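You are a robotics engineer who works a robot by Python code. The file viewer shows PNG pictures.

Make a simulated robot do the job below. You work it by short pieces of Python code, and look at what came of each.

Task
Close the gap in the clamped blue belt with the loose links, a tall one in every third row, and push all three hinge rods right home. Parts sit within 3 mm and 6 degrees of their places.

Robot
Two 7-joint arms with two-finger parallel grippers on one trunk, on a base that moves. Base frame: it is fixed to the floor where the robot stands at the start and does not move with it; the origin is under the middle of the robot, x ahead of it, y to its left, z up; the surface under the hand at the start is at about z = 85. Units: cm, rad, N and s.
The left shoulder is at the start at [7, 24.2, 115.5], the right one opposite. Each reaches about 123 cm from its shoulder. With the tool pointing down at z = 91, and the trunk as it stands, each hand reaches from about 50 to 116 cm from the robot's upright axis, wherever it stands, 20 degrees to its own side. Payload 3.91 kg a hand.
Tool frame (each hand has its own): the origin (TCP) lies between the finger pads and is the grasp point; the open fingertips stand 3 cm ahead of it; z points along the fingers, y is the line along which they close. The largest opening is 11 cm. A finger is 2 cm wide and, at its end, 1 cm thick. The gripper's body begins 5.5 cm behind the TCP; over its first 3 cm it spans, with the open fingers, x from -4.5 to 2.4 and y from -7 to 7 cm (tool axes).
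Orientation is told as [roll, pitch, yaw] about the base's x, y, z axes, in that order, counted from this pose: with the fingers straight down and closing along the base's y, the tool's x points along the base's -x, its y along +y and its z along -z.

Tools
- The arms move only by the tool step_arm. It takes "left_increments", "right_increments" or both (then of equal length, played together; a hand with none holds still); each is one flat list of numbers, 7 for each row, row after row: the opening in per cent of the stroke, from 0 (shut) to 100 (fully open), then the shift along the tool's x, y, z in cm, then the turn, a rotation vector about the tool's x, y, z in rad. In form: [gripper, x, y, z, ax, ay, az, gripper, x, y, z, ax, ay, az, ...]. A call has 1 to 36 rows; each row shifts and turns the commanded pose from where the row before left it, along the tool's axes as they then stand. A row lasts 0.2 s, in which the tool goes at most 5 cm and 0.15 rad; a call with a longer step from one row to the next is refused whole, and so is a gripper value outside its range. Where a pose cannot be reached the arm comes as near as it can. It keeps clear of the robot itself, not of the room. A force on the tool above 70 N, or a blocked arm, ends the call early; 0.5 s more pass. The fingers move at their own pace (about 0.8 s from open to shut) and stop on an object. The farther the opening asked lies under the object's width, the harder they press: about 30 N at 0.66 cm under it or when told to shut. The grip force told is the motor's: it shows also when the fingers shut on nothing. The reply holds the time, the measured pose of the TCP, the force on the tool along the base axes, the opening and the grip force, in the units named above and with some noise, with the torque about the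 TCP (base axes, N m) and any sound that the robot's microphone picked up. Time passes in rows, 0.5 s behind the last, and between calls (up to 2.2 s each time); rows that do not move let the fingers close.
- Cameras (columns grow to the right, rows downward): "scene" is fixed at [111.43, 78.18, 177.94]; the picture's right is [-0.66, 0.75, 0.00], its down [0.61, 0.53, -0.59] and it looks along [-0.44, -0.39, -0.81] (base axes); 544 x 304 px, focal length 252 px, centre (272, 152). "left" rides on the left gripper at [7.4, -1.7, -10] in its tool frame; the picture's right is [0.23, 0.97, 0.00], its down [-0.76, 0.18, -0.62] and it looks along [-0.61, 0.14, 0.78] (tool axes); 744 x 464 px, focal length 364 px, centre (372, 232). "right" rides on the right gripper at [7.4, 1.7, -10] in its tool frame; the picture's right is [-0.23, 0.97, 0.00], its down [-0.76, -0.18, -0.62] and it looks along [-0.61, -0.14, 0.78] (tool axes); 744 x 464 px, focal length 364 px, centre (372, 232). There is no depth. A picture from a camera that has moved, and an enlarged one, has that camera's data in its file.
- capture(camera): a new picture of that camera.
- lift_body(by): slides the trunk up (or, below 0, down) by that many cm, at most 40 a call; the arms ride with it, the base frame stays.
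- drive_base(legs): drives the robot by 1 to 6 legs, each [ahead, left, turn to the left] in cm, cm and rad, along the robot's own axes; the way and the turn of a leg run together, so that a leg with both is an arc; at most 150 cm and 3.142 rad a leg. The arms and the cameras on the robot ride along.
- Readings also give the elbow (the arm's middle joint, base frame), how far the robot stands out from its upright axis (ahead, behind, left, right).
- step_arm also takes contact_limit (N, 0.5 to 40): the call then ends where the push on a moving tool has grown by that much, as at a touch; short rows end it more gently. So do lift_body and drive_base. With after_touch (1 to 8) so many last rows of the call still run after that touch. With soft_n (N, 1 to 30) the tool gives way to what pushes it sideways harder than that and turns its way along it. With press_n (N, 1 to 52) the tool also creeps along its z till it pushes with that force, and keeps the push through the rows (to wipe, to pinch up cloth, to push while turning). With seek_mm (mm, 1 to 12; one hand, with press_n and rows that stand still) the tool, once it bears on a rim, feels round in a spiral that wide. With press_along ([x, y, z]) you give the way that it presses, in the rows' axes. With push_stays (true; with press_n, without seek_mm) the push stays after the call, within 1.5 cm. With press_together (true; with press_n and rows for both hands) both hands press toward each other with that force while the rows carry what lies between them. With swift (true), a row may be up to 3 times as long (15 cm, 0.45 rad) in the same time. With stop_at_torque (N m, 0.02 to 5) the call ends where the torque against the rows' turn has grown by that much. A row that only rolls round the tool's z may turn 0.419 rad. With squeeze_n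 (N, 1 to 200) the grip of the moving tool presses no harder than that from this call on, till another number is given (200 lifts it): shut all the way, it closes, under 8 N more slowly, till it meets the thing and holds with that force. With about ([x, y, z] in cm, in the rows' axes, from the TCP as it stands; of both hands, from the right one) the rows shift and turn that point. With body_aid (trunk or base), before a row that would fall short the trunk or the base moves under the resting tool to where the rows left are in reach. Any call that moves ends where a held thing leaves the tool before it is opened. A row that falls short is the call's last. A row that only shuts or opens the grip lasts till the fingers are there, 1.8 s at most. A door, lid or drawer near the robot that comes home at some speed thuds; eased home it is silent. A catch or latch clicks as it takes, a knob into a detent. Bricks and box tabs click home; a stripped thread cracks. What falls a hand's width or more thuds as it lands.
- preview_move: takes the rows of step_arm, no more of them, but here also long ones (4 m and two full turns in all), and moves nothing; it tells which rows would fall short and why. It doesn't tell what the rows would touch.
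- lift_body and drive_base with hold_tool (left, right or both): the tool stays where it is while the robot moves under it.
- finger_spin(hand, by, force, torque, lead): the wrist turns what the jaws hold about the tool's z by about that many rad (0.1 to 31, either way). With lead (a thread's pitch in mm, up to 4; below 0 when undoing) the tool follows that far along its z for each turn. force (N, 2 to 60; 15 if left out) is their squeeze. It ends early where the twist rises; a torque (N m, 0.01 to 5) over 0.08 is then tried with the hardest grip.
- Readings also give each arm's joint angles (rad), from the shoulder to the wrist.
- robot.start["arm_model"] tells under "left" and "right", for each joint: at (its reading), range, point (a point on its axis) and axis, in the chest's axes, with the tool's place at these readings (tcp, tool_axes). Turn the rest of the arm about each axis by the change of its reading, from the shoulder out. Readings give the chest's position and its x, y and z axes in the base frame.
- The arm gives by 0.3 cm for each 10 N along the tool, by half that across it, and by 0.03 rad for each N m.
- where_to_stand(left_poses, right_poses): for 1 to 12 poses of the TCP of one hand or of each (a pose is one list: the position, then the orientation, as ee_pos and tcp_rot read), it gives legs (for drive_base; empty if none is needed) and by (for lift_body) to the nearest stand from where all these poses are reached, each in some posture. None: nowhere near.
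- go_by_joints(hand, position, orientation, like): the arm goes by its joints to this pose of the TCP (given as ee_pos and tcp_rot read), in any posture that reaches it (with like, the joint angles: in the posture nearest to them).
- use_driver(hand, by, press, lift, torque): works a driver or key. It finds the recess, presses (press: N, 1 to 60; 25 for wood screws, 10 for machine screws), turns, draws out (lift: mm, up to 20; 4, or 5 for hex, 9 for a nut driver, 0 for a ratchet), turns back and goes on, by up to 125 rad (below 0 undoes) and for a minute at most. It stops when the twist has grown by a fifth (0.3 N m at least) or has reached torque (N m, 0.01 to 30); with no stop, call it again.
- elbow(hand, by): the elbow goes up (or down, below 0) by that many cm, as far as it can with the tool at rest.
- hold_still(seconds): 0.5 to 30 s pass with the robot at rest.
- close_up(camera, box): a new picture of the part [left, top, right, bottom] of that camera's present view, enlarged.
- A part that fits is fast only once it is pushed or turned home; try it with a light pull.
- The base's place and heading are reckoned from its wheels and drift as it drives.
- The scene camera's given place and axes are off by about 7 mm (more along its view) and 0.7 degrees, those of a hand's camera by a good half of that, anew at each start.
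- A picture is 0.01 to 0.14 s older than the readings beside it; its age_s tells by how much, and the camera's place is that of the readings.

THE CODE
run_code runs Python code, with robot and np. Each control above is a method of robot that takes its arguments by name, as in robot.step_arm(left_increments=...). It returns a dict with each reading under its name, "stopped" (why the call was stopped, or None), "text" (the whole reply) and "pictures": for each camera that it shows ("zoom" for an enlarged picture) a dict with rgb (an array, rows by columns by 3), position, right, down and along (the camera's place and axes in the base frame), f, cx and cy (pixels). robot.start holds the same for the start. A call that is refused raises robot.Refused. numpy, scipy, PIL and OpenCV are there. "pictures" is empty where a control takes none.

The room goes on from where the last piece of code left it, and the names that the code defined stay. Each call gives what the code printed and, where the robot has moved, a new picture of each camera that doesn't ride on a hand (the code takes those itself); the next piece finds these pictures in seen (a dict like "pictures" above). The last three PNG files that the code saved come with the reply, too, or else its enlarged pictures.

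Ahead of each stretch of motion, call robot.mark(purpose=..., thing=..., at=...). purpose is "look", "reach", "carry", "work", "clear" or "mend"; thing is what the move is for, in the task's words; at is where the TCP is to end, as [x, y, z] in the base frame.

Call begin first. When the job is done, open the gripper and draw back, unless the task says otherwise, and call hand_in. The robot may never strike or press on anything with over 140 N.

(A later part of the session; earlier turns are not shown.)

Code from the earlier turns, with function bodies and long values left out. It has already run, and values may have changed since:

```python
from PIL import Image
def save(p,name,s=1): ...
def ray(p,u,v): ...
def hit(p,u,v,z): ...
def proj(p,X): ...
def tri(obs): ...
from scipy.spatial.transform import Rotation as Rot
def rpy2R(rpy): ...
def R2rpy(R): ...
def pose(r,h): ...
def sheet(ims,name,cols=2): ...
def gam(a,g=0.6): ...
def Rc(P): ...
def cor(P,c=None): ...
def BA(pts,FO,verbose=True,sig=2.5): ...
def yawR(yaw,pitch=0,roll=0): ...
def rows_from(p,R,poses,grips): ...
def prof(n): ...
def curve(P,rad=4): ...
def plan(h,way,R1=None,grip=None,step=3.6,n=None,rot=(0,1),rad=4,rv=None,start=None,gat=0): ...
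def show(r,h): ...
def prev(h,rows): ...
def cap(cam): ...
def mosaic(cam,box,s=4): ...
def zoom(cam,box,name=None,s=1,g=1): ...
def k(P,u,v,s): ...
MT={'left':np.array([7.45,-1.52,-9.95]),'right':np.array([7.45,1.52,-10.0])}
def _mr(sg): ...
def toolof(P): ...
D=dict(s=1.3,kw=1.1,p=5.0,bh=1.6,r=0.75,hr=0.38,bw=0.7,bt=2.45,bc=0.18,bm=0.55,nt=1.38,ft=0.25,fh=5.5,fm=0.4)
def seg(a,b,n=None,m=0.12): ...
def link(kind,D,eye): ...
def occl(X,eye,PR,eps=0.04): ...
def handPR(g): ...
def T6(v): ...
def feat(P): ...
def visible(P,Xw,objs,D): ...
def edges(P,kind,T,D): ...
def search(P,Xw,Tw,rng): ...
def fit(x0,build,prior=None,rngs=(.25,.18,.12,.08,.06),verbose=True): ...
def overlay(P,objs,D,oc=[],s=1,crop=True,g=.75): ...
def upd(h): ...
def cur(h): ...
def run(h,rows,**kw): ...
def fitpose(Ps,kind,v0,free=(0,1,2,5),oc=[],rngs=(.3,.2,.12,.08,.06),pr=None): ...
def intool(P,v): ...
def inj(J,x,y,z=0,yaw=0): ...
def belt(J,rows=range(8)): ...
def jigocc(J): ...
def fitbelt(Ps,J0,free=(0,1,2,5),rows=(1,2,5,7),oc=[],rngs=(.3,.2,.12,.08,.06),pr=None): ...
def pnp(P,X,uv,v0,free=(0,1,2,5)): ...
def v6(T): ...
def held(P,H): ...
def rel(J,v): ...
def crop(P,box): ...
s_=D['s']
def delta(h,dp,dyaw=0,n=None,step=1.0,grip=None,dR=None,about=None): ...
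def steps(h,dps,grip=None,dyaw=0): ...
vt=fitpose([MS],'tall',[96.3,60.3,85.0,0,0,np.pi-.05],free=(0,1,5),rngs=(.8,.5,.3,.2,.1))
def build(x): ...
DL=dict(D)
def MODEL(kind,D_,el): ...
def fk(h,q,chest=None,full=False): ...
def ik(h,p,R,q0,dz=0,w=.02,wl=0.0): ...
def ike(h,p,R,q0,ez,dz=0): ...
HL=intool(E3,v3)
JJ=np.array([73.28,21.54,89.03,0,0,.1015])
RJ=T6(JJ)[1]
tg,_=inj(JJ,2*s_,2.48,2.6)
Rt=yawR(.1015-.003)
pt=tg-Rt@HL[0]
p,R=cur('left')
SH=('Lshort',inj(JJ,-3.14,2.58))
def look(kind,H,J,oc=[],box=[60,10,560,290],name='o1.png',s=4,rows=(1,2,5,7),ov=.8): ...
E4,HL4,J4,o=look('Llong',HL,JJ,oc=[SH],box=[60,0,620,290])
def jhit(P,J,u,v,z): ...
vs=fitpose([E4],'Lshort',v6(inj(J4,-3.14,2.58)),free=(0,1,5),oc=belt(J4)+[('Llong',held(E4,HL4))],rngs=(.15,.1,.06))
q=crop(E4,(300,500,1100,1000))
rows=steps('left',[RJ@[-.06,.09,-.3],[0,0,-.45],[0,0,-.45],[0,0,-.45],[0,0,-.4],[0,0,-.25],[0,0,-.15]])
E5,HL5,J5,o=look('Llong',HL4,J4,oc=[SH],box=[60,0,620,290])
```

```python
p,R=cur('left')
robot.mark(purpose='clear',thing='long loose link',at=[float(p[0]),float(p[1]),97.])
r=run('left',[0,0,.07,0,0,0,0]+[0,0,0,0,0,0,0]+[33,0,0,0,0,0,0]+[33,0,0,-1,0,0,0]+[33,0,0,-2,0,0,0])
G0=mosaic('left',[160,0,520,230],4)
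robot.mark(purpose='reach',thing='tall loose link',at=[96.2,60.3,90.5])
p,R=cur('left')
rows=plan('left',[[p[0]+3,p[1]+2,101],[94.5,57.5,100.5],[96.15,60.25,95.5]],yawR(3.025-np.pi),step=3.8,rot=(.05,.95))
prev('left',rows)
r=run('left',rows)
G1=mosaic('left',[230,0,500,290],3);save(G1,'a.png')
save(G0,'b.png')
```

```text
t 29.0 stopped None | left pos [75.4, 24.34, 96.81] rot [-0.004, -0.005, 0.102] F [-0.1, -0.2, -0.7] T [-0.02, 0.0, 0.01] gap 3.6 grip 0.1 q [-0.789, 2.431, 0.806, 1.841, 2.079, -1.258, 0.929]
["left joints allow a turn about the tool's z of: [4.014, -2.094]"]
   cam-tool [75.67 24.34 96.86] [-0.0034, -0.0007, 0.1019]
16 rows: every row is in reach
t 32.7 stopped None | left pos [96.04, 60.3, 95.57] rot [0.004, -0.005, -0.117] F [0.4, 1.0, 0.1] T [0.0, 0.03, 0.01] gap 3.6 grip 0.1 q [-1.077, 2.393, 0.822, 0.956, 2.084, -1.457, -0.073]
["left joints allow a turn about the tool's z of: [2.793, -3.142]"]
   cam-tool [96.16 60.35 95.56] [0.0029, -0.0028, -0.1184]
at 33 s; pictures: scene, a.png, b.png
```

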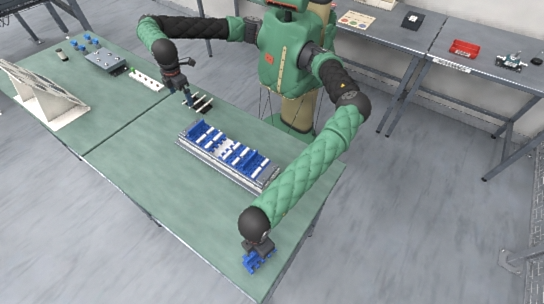

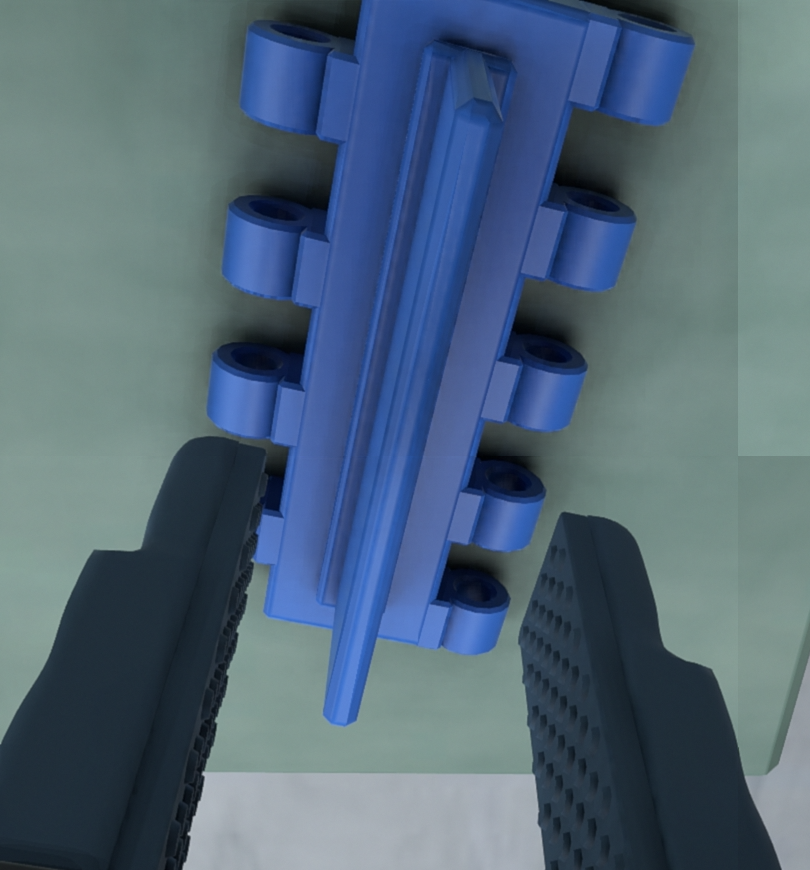

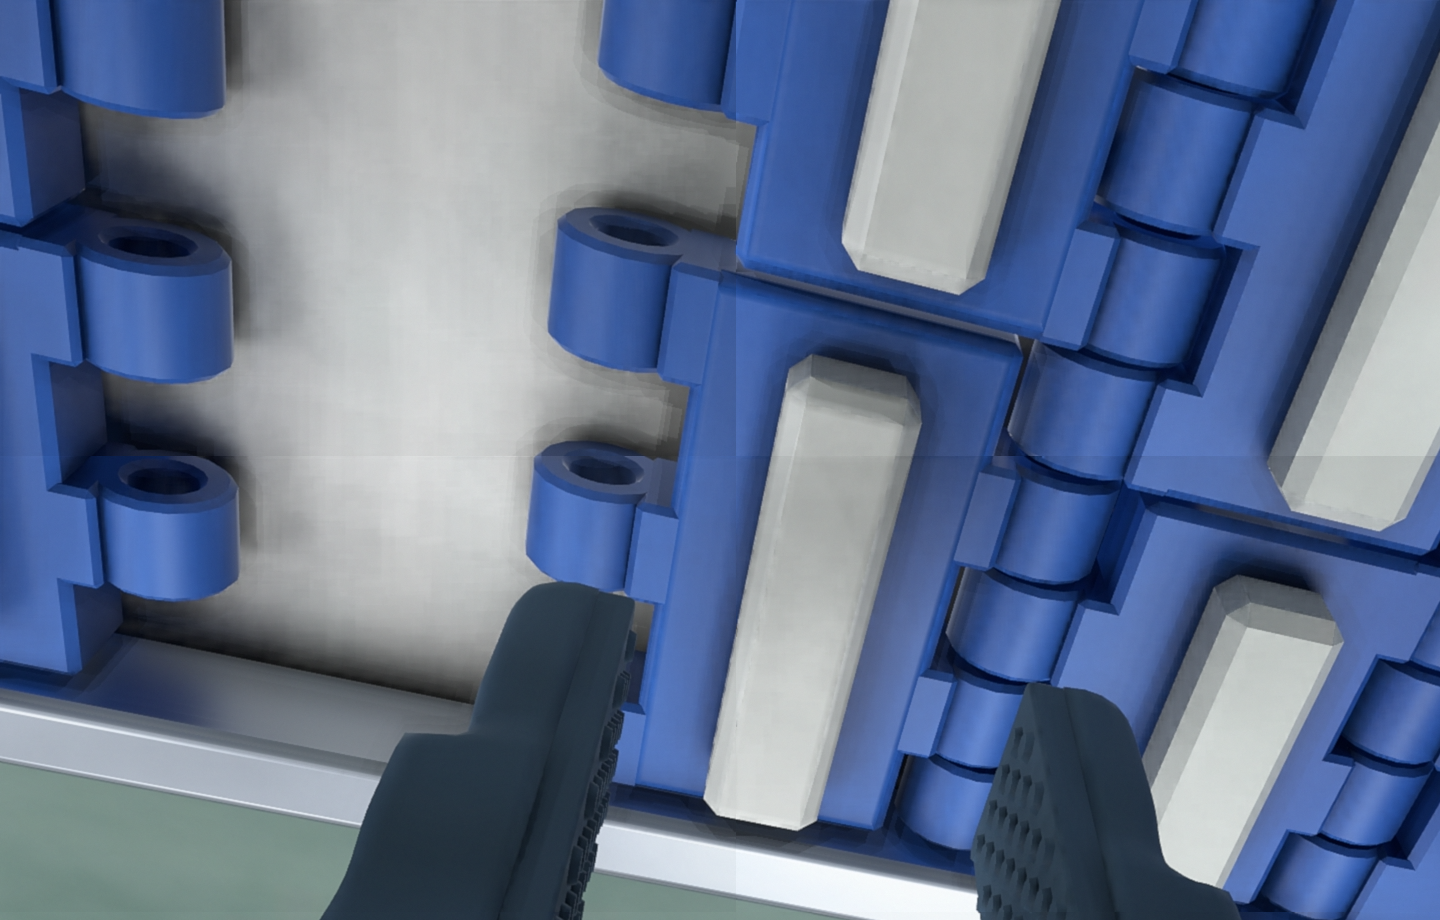

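```python
LO=[('Lshort',inj(J5,-3.15,2.56)),('Llong',inj(J5,2.61,2.45))]
Jg=fitbelt([G0],J5,oc=LO,rngs=(.4,.3,.2,.12));Jg=fitbelt([G0],Jg,oc=LO,free=range(6),rngs=(.12,.08,.05))
va=fitpose([G0],'Llong',v6(inj(Jg,2.61,2.45)),free=(0,1,5),oc=belt(Jg)+LO[:1],rngs=(.15,.1,.06));rel(Jg,va)
vb=fitpose([G0],'Lshort',v6(inj(Jg,-3.15,2.56)),free=(0,1,5),oc=belt(Jg)+LO[1:],rngs=(.15,.1,.06));rel(Jg,vb)
DL.update(fm=0.9,fh=5.6,ft=0.3)
vt2=fitpose([G1],'Ltall',vt,free=(0,1,5),rngs=(.5,.3,.2,.1));vt2=fitpose([G1],'Ltall',vt2,rngs=(.15,.1,.06))
def build(x):
    DL.update(fm=x[4],fh=x[5],ft=x[6],s=x[7]);return D,[(G1,'Ltall',T6([x[0],x[1],x[2],0,0,x[3]]),[])]
x0=np.r_[vt2[[0,1,2,5]],.9,5.6,.3,DL['s']];x,sd=fit(x0,build,prior=lambda x:(x[4:]-x0[4:])/.2,rngs=(.25,.15,.1,.06));print(x.round(3).tolist())
vt2=np.r_[x[:3],0,0,x[3]];intool(G1,vt2)
sheet([overlay(G1,[('Ltall',T6(vt2))],D,s=1.5)],'o1.png',1)
```

```text
n/median err [(18, 0.022), (88, 0.011), (95, 0.015), (104, 0.015)]
belt [73.472, 21.567, 89.175, 0.001, 0.006, 0.101] sd [0.004, 0.003, 0.008, 0.0]
n/median err [(18, 0.017), (87, 0.009), (89, 0.015), (96, 0.009)]
belt [73.466, 21.568, 89.189, -0.0, 0.012, 0.101] sd [0.004, 0.003, 0.007, 0.001, 0.002, 0.001]
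n/median err [(165, 0.02)]
Llong [75.771, 24.179, 89.158, -0.0, 0.012, 0.104] sd [0.004, 0.004, 0.001]
  in jig [2.556, 2.366, -0.001, -0.0, -0.0, 0.003]
n/median err [(75, 0.014)]
Lshort [70.033, 23.789, 89.224, -0.0, 0.012, 0.107] sd [0.004, 0.006, 0.002]
  in jig [-3.192, 2.556, -0.0, -0.0, -0.0, 0.006]
n/median err [(411, 0.016)]
Ltall [96.235, 60.264, 85.0, 0.0, 0.0, 3.029] sd [0.003, 0.003, 0.001]
n/median err [(402, 0.012)]
Ltall [96.284, 60.269, 84.89, 0.0, 0.0, 3.028] sd [0.004, 0.002, 0.01, 0.001]
n/median err [(404, 0.008)]
[96.287, 60.271, 84.882, 3.028, 0.992, 5.681, 0.33, 1.287]
  in tool [-0.108, -0.09, 10.673] rot [-0.0043, -0.0046, -3.1365]
at 33 s; pictures: o1.png
```

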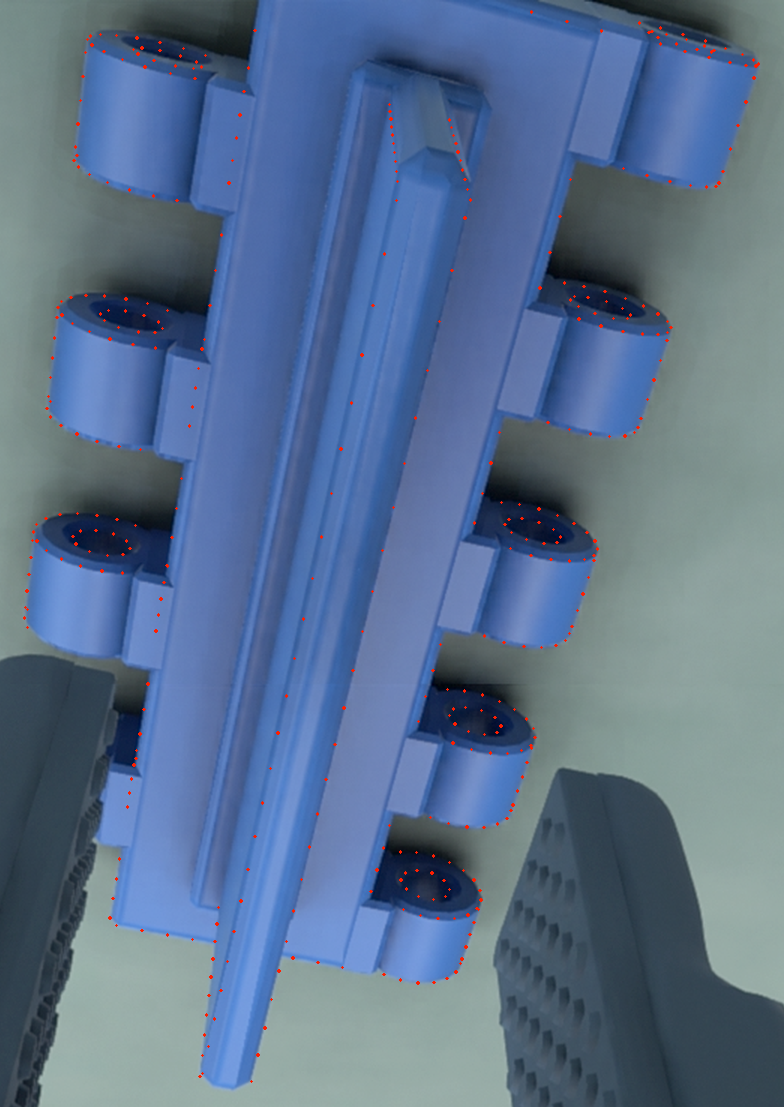

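```python
rows=plan('left',[[vt2[0],vt2[1],92.5],[vt2[0],vt2[1],vt2[2]+5.5]],yawR(vt2[5]-np.pi),step=1.8,rot=(0,.6),rad=1.5)+[0,0,0,0,0,0,0]*2
prev('left',rows)
r=run('left',rows)
G2=mosaic('left',[230,0,500,300],3)
v3=fitpose([G2],'Ltall',vt2,rngs=(.4,.3,.2,.1,.06,.05));v3=fitpose([G2],'Ltall',v3,free=range(6),rngs=(.1,.06,.05));HT=intool(G2,v3)
sheet([overlay(G2,[('Ltall',T6(v3))],D,s=1.2)],'o3.png',1)
```

```text
6 rows: every row is in reach
t 34.7 stopped None | left pos [96.18, 60.15, 90.56] rot [0.003, -0.001, -0.11] F [0.8, -1.0, 0.3] T [0.03, 0.03, 0.01] gap 0.55 grip 29.8 q [-1.127, 2.388, 0.817, 0.974, 2.082, -1.4, -0.056]
["left joints allow a turn about the tool's z of: [2.793, -3.142]"]
   cam-tool [96.34 60.08 90.55] [-0.0005, 0.0001, -0.1108]
n/median err [(287, 0.01)]
Ltall [96.229, 60.074, 84.998, 0.0, 0.0, 3.035] sd [0.004, 0.003, 0.009, 0.001]
n/median err [(285, 0.009)]
Ltall [96.224, 60.074, 84.995, -0.0, -0.004, 3.035] sd [0.005, 0.003, 0.009, 0.001, 0.002, 0.001]
  in tool [0.114, -0.018, 5.553] rot [-0.0059, 0.001, -3.1372]
at 35 s; pictures: scene, o3.png
```

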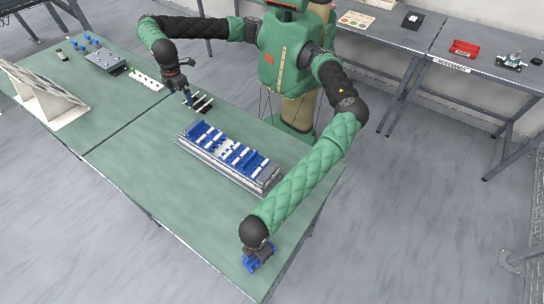

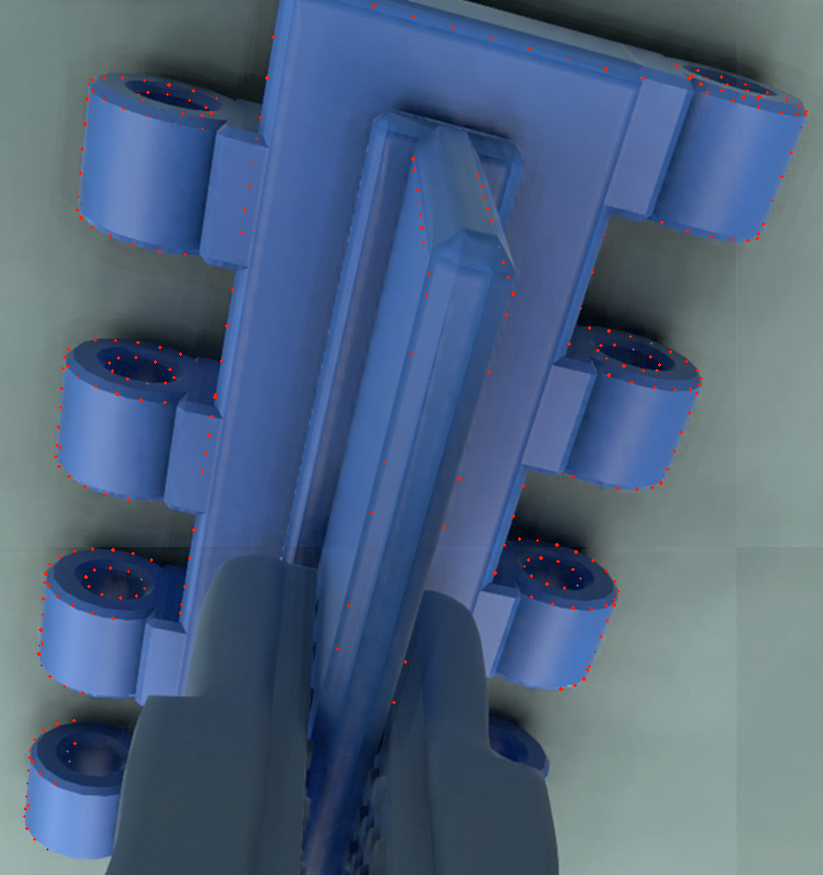

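```python
JJ=np.array([73.3,21.55,89.1,0,0,.101]);RJ=T6(JJ)[1]
tg,Rl_=inj(JJ,0,-2.5,2.8);Rt=Rl_@HT[1].T;print(R2rpy(Rt));Rt=yawR(R2rpy(Rt)[2]);pt=tg-Rt@HT[0];print(pt)
p,R=cur('left')
rv=Rot.from_matrix(Rt@R.T).as_rotvec();print(rv)
robot.mark(purpose='carry',thing='tall loose link',at=[float(pt[0]),float(pt[1]),94.6])
rows=plan('left',[[p[0]-.5,p[1]-1,98],[86,42,103],[pt[0]+.3,pt[1]+.5,102.5],pt],Rt,step=3.5,rad=5,rot=(.04,.93),rv=rv)
prev('left',rows)
```

```text
[-0.   -0.   -3.04]
[73.44 19.03 97.45]
[-0.   -0.   -2.93]
30 rows: every row is in reach
at 35 s; pictures: scene
```

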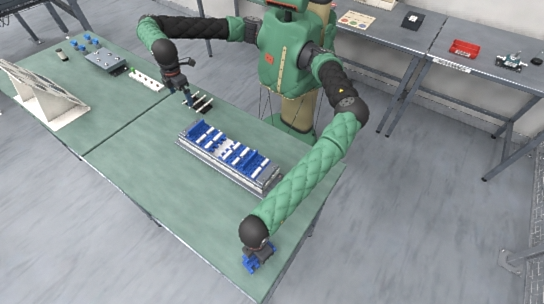

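```python
r=run('left',rows)
G3=mosaic('left',[60,0,700,310],4);save(G3,'a.png',.7)
```

```text
t 41.2 stopped None | left pos [73.13, 19.14, 97.21] rot [0.0, -0.002, -3.042] F [0.1, 0.3, -1.5] T [0.0, -0.02, -0.01] gap 0.55 grip 30.0 q [-0.965, 2.391, 1.091, 1.888, 1.963, -1.403, -2.04]
["left joints allow a turn about the tool's z of: [0.873, -5.061]"]
   cam-tool [73.04 19.49 97.1 ] [-0.0018, -0.0007, -3.0422]
at 41 s; pictures: scene, a.png
```

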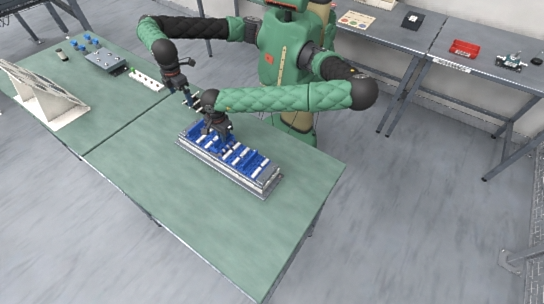

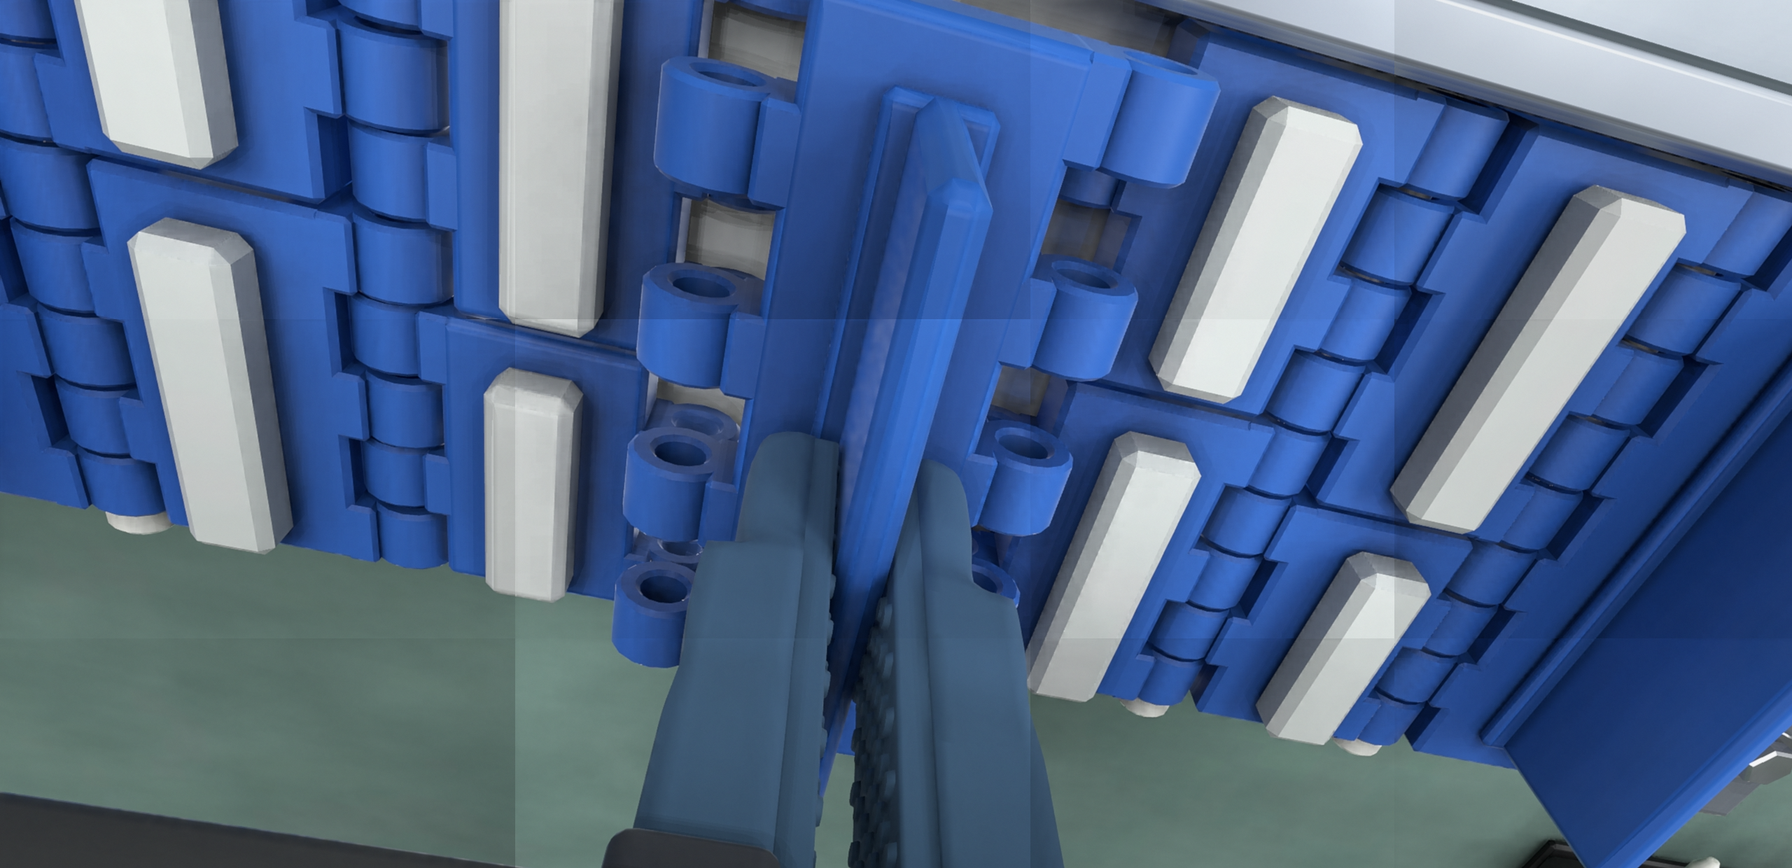

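```python
def fitall(P,kind,H,J,LOj,name='o1.png',ov=.7,first=(.5,.4,.3,.2,.12)):
    oc=[]
    if kind:
        vh=fitpose([P],kind,v6(held(P,H)),free=(0,1,2),rngs=(.2,.12));vh=fitpose([P],kind,vh,free=range(6),rngs=(.12,.08,.05,.04));H=intool(P,vh);oc=[(kind,T6(vh))]
    lo=lambda J:[(k_,inj(J,x,y,0,a)) for k_,x,y,a in LOj]
    J=fitbelt([P],J,oc=oc+lo(J),free=(0,1,2,5),rngs=first)
    J=fitbelt([P],J,oc=oc+lo(J),free=range(6),rngs=(.12,.08,.05));o=rel(J,vh) if kind else None
    new=[]
    for i,(k_,T) in enumerate(lo(J)):
        v=fitpose([P],k_,v6(T),free=(0,1,5),oc=belt(J)+oc+[b for j,b in enumerate(lo(J)) if j!=i],rngs=(.15,.1,.06));q=rel(J,v);new.append((k_,q[0],q[1],q[5]))
    LOj=new
    sheet([overlay(P,belt(J,(1,2,5))+oc+lo(J),D,jigocc(J)+belt(J,(0,6)),s=ov)],name,1)
    return H,J,o,LOj
LOj=[('Lshort',-3.19,2.56,0),('Llong',2.56,2.37,0)]
# seed from bar corners
X=[[2.5*s_+1.85,-7.5,1.6],[2.5*s_-1.9,-7.5,2.6],[-2*s_+2.55,7.5,1.6],[-2*s_-2.55,7.5,2.6]]
Jp=pnp(G3,[[2.5*s_+2.0,-7.5,1.6],[2.5*s_-1.85,-7.5,2.68],[-2*s_+2.63,7.5,1.6],[-2*s_-2.5,7.5,2.68]],np.array([(1305,103),(1200,398),(198,224),(227,548)])/.7,JJ)
HT3,J3,o,LO3=fitall(G3,'Ltall',HT,Jp,LOj,first=(.3,.2,.12))
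```

```text
pnp [73.304, 21.993, 89.114, 0.0, 0.0, 0.1] 7.9
n/median err [(296, 0.019)]
Ltall [73.202, 19.527, 91.612, 0.001, -0.003, 0.104] sd [0.005, 0.003, 0.012]
n/median err [(251, 0.01)]
Ltall [73.185, 19.516, 91.627, -0.006, 0.009, 0.104] sd [0.005, 0.003, 0.01, 0.001, 0.002, 0.001]
  in tool [0.153, -0.007, 5.476] rot [0.0136, 0.0123, -3.1374]
n/median err [(134, 0.027), (194, 0.027), (118, 0.026), (138, 0.024), (153, 0.031), (59, 0.034)]
belt [73.312, 21.969, 89.025, 0.0, 0.0, 0.101] sd [0.003, 0.002, 0.003, 0.0]
n/median err [(122, 0.012), (186, 0.012), (109, 0.012), (134, 0.01), (143, 0.014), (56, 0.011)]
belt [73.306, 21.966, 89.031, 0.0, -0.001, 0.101] sd [0.002, 0.003, 0.003, 0.0, 0.001, 0.0]
  in jig [-0.362, -2.425, 2.597, -0.006, 0.011, 0.003]
n/median err [(109, 0.015)]
Lshort [69.993, 24.191, 89.026, 0.0, -0.001, 0.101] sd [0.006, 0.004, 0.002]
  in jig [-3.072, 2.547, -0.0, -0.0, -0.0, -0.0]
n/median err [(86, 0.011)]
Llong [75.689, 24.549, 89.035, 0.0, -0.001, 0.103] sd [0.005, 0.004, 0.002]
  in jig [2.631, 2.33, -0.0, 0.0, 0.0, 0.002]
at 41 s; pictures: o1.png
```

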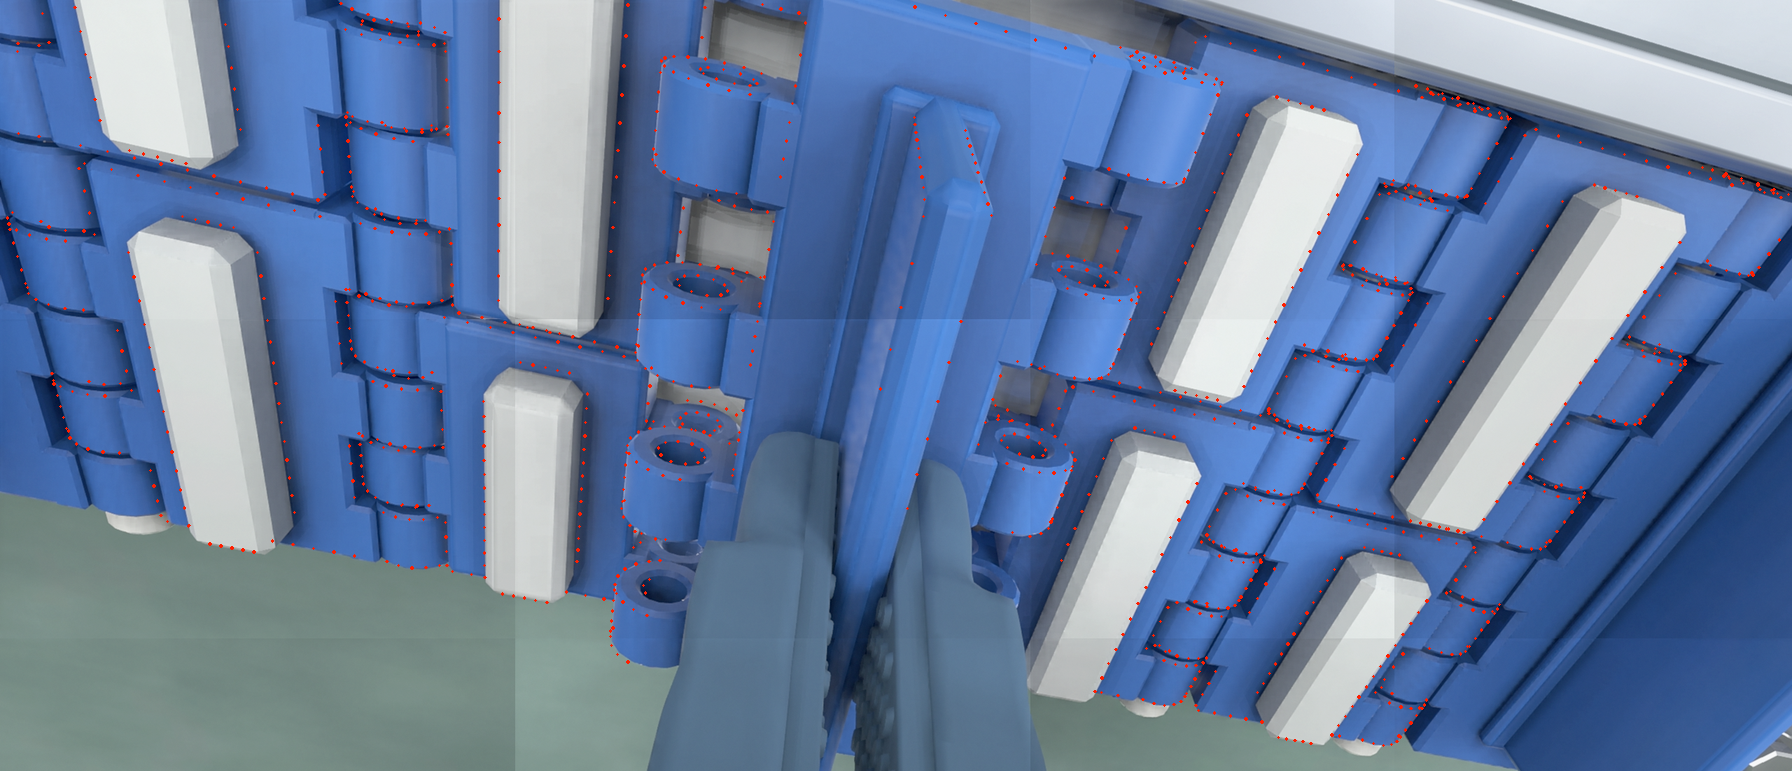

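```python
r=run('left',steps('left',[RJ@[.19,-.04,-.25],RJ@[.15,-.04,-.35],RJ@[.04,-.01,-.3]],dyaw=-.002))
G4=mosaic('left',[60,0,700,310],4)
HT4,J4,o,LO4=fitall(G4,'Ltall',HT3,J3,LO3)
```

```text
t 42.2 stopped None | left pos [73.49, 19.22, 96.38] rot [-0.001, -0.002, -3.049] F [-0.5, -0.1, -1.2] T [0.02, -0.01, 0.0] gap 0.55 grip 30.3 q [-0.974, 2.393, 1.086, 1.883, 1.957, -1.395, -2.054]
["left joints allow a turn about the tool's z of: [0.873, -5.061]"]
   cam-tool [73.52 19.5  96.44] [-0.0004, -0.0007, -3.0502]
n/median err [(288, 0.021)]
Ltall [73.685, 19.527, 90.973, -0.007, 0.009, 0.095] sd [0.005, 0.003, 0.013]
n/median err [(244, 0.011)]
Ltall [73.671, 19.524, 90.978, -0.006, 0.013, 0.095] sd [0.005, 0.003, 0.01, 0.001, 0.002, 0.001]
  in tool [0.154, -0.008, 5.467] rot [0.0196, 0.0103, -3.1375]
n/median err [(133, 0.023), (177, 0.031), (108, 0.022), (138, 0.026), (144, 0.024), (60, 0.036)]
belt [73.46, 21.904, 89.169, 0.0, -0.001, 0.101] sd [0.003, 0.002, 0.003, 0.0]
n/median err [(120, 0.012), (172, 0.013), (97, 0.009), (136, 0.012), (142, 0.012), (58, 0.01)]
belt [73.452, 21.904, 89.169, -0.0, -0.002, 0.101] sd [0.002, 0.003, 0.003, 0.0, 0.001, 0.0]
  in jig [-0.019, -2.391, 1.808, -0.006, 0.016, -0.006]
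n/median err [(90, 0.009)]
Lshort [70.176, 24.125, 89.16, -0.0, -0.002, 0.106] sd [0.007, 0.004, 0.003]
  in jig [-3.034, 2.541, -0.0, 0.0, -0.0, 0.005]
n/median err [(88, 0.01)]
Llong [75.849, 24.484, 89.174, -0.0, -0.002, 0.104] sd [0.005, 0.004, 0.002]
  in jig [2.646, 2.324, -0.0, 0.0, -0.0, 0.003]
at 42 s; pictures: scene, o1.png
```

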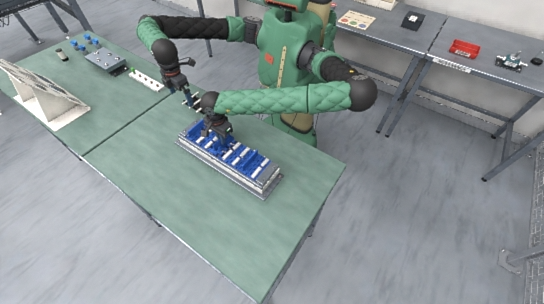

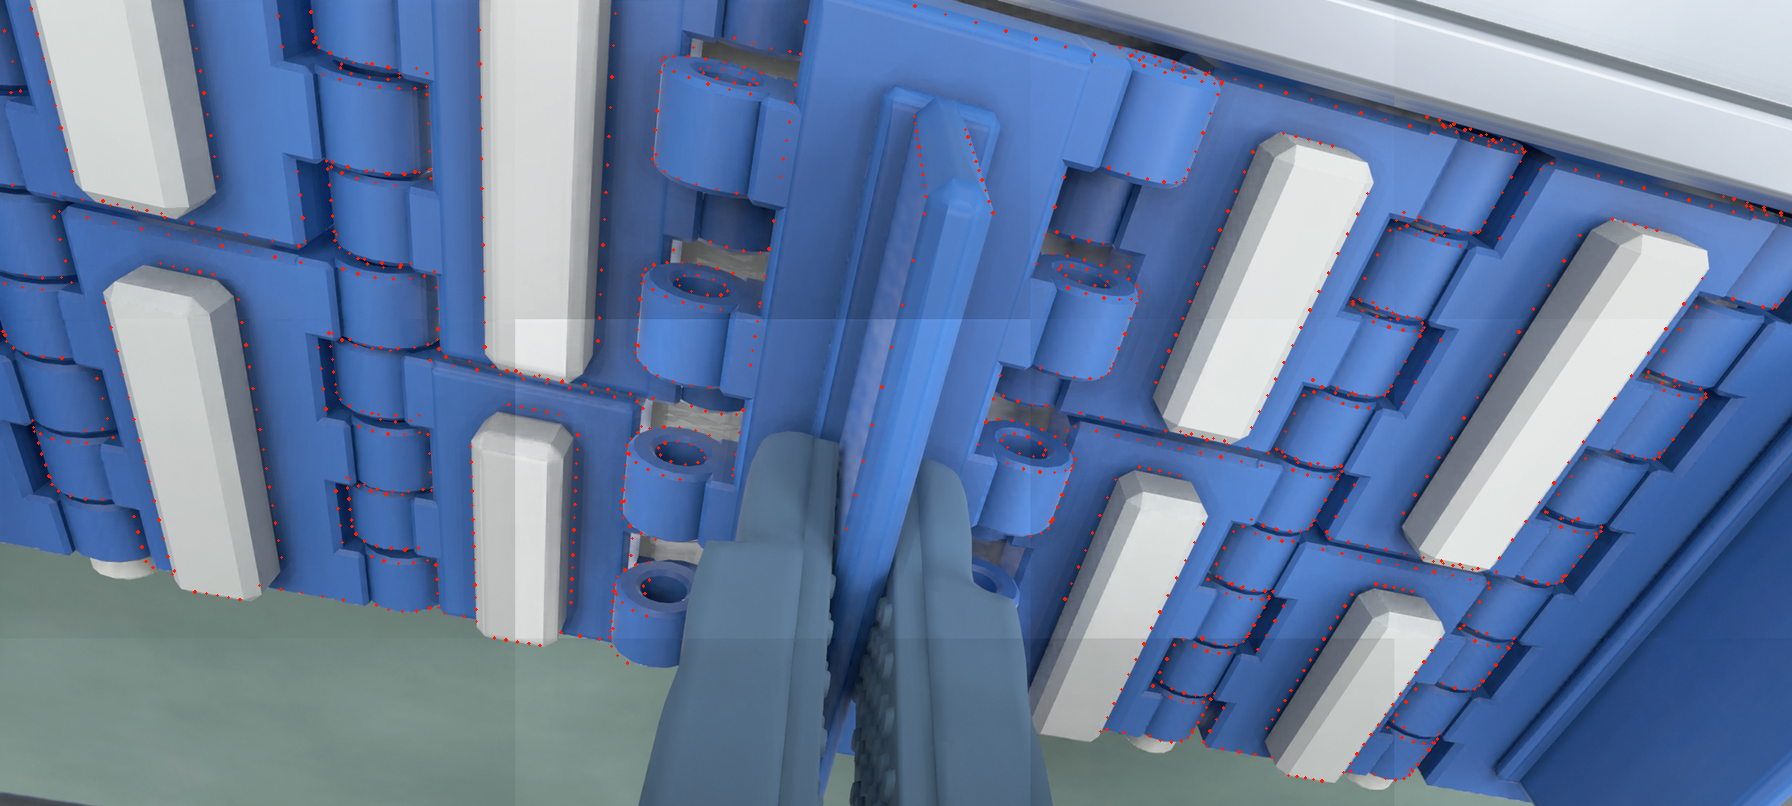

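```python
rows=steps('left',[RJ@[.05,-.14,-.2],[0,0,-.35],[0,0,-.4],[0,0,-.4],[0,0,-.3],[0,0,-.2]],dyaw=.003)
r=run('left',rows,contact_limit=5)
G5=mosaic('left',[60,0,700,310],4)
HT5,J5,o,LO5=fitall(G5,'Ltall',HT4,J4,LO4)
```

```text
t 43.7 stopped None | left pos [73.62, 19.08, 94.7] rot [0.001, -0.004, -3.049] F [-2.2, -0.5, -1.3] T [-0.01, 0.03, -0.04] gap 0.55 grip 29.7 q [-1.002, 2.393, 1.084, 1.89, 1.934, -1.377, -2.046]
["left joints allow a turn about the tool's z of: [0.873, -5.061]"]
   cam-tool [73.55 19.31 94.55] [0.0011, -0.0034, -3.0504]
n/median err [(241, 0.032)]
Ltall [73.655, 19.32, 88.991, -0.008, 0.016, 0.095] sd [0.006, 0.004, 0.014]
n/median err [(192, 0.01)]
Ltall [73.667, 19.338, 89.032, -0.01, 0.02, 0.088] sd [0.006, 0.004, 0.011, 0.001, 0.002, 0.001]
  in tool [0.14, -0.019, 5.514] rot [-0.0268, -0.0138, 3.1386]
n/median err [(127, 0.023), (144, 0.02), (107, 0.024), (177, 0.022), (107, 0.043), (51, 0.036)]
belt [73.376, 21.813, 89.065, -0.0, -0.002, 0.101] sd [0.004, 0.003, 0.004, 0.0]
n/median err [(116, 0.012), (139, 0.015), (98, 0.01), (173, 0.013), (106, 0.011), (49, 0.014)]
belt [73.369, 21.81, 89.058, -0.001, -0.001, 0.101] sd [0.003, 0.003, 0.003, 0.0, 0.001, 0.0]
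  in jig [0.047, -2.489, -0.03, -0.009, 0.021, -0.013]
n/median err [(102, 0.009)]
Lshort [70.114, 24.028, 89.053, -0.001, -0.001, 0.106] sd [0.006, 0.004, 0.002]
  in jig [-3.014, 2.535, -0.0, 0.0, -0.0, 0.005]
n/median err [(117, 0.011)]
Llong [75.775, 24.408, 89.057, -0.001, -0.001, 0.102] sd [0.004, 0.003, 0.001]
  in jig [2.657, 2.342, 0.0, -0.0, 0.0, 0.001]
at 44 s; pictures: scene, o1.png
```

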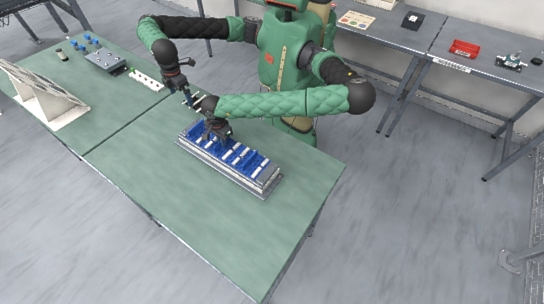

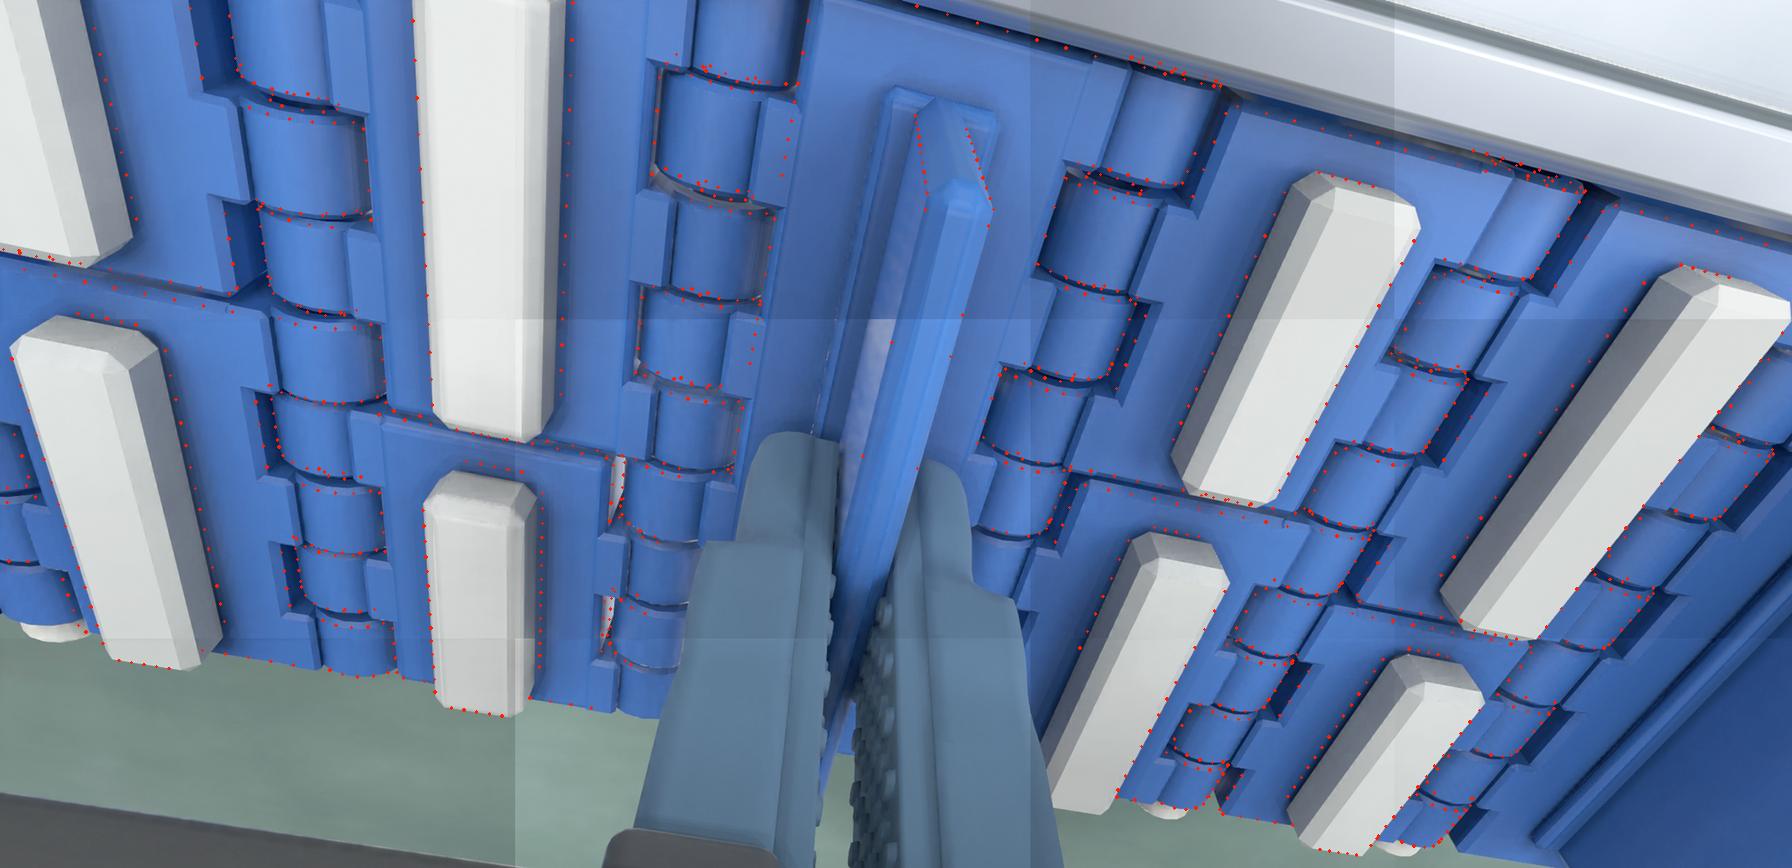

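```python
p,R=cur('left')
Rt=yawR(-np.pi/2+.1,-.5);camp=inj(JJ,-9,35,21)[0];pt=camp-Rt@MT['left'];print(pt)
robot.mark(purpose='clear',thing='tall loose link',at=[float(a) for a in pt])
rows0=[33,0,0,0,0,0,0]+[33,0,0,-1.2,0,0,0]+[33,0,0,-2.3,0,0,0]
st=(p+R@[0,0,-3.5],R)
rows=rows0+plan('left',[[p[0]-.5,p[1]+.5,104],[66,36,106],pt],Rt,grip=100,step=3.8,rot=(.12,1),start=st,gat=0)
for i in range(3,3+4): rows[7*i]=33.
prev('left',rows)
r=run('left',rows)
H0=cap('left');save(H0,'a.png')
MS2=mosaic('scene',[170,85,290,200],6);save(MS2,'b.png',2)
```

```text
[ 63.46  44.36 104.94]
20 rows: every row is in reach
t 48.6 stopped None | left pos [63.39, 43.94, 104.96] rot [0.0, -0.494, -1.469] F [-0.4, 0.2, -1.1] T [0.05, 0.02, 0.01] gap 10.99 grip 0.1 q [-0.67, 1.806, 0.955, 1.944, 2.224, -1.431, -0.892]
["left joints allow a turn about the tool's z of: [2.094, -4.363]"]
   cam-tool [ 63.3   44.14 104.97] [-0.0006, -0.4944, -1.4696]
at 49 s; pictures: scene, a.png, b.png
```

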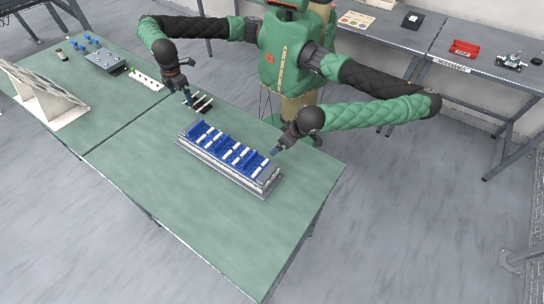

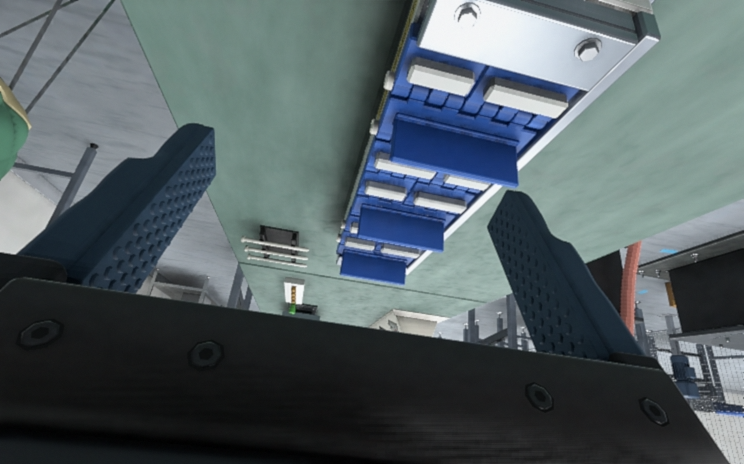

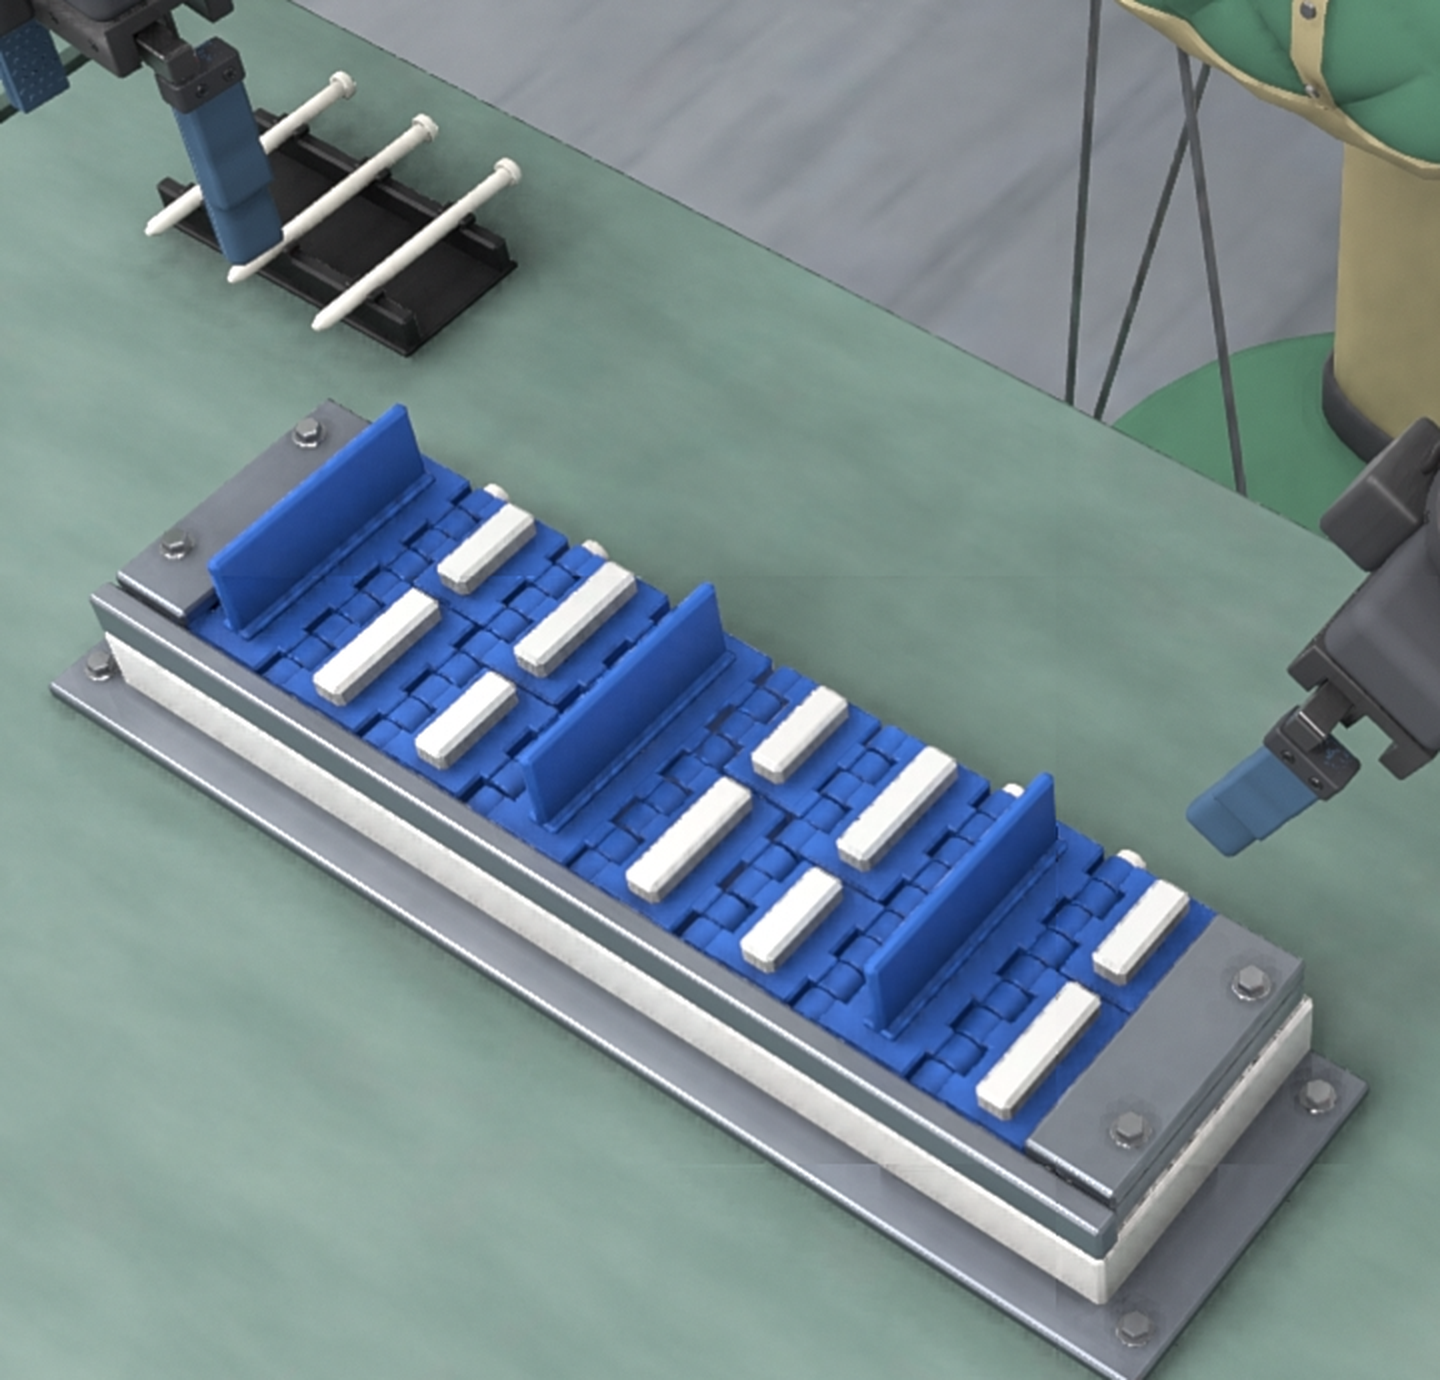

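```python
H1=zoom('left',[215,210,339,287],'a.png',2)
H2=mosaic('left',[320,40,520,290],5);save(H2,'b.png')
Rr1=cap('right');save(Rr1,'c.png')
```

```text
at 49 s; pictures: a.png, b.png, c.png
```

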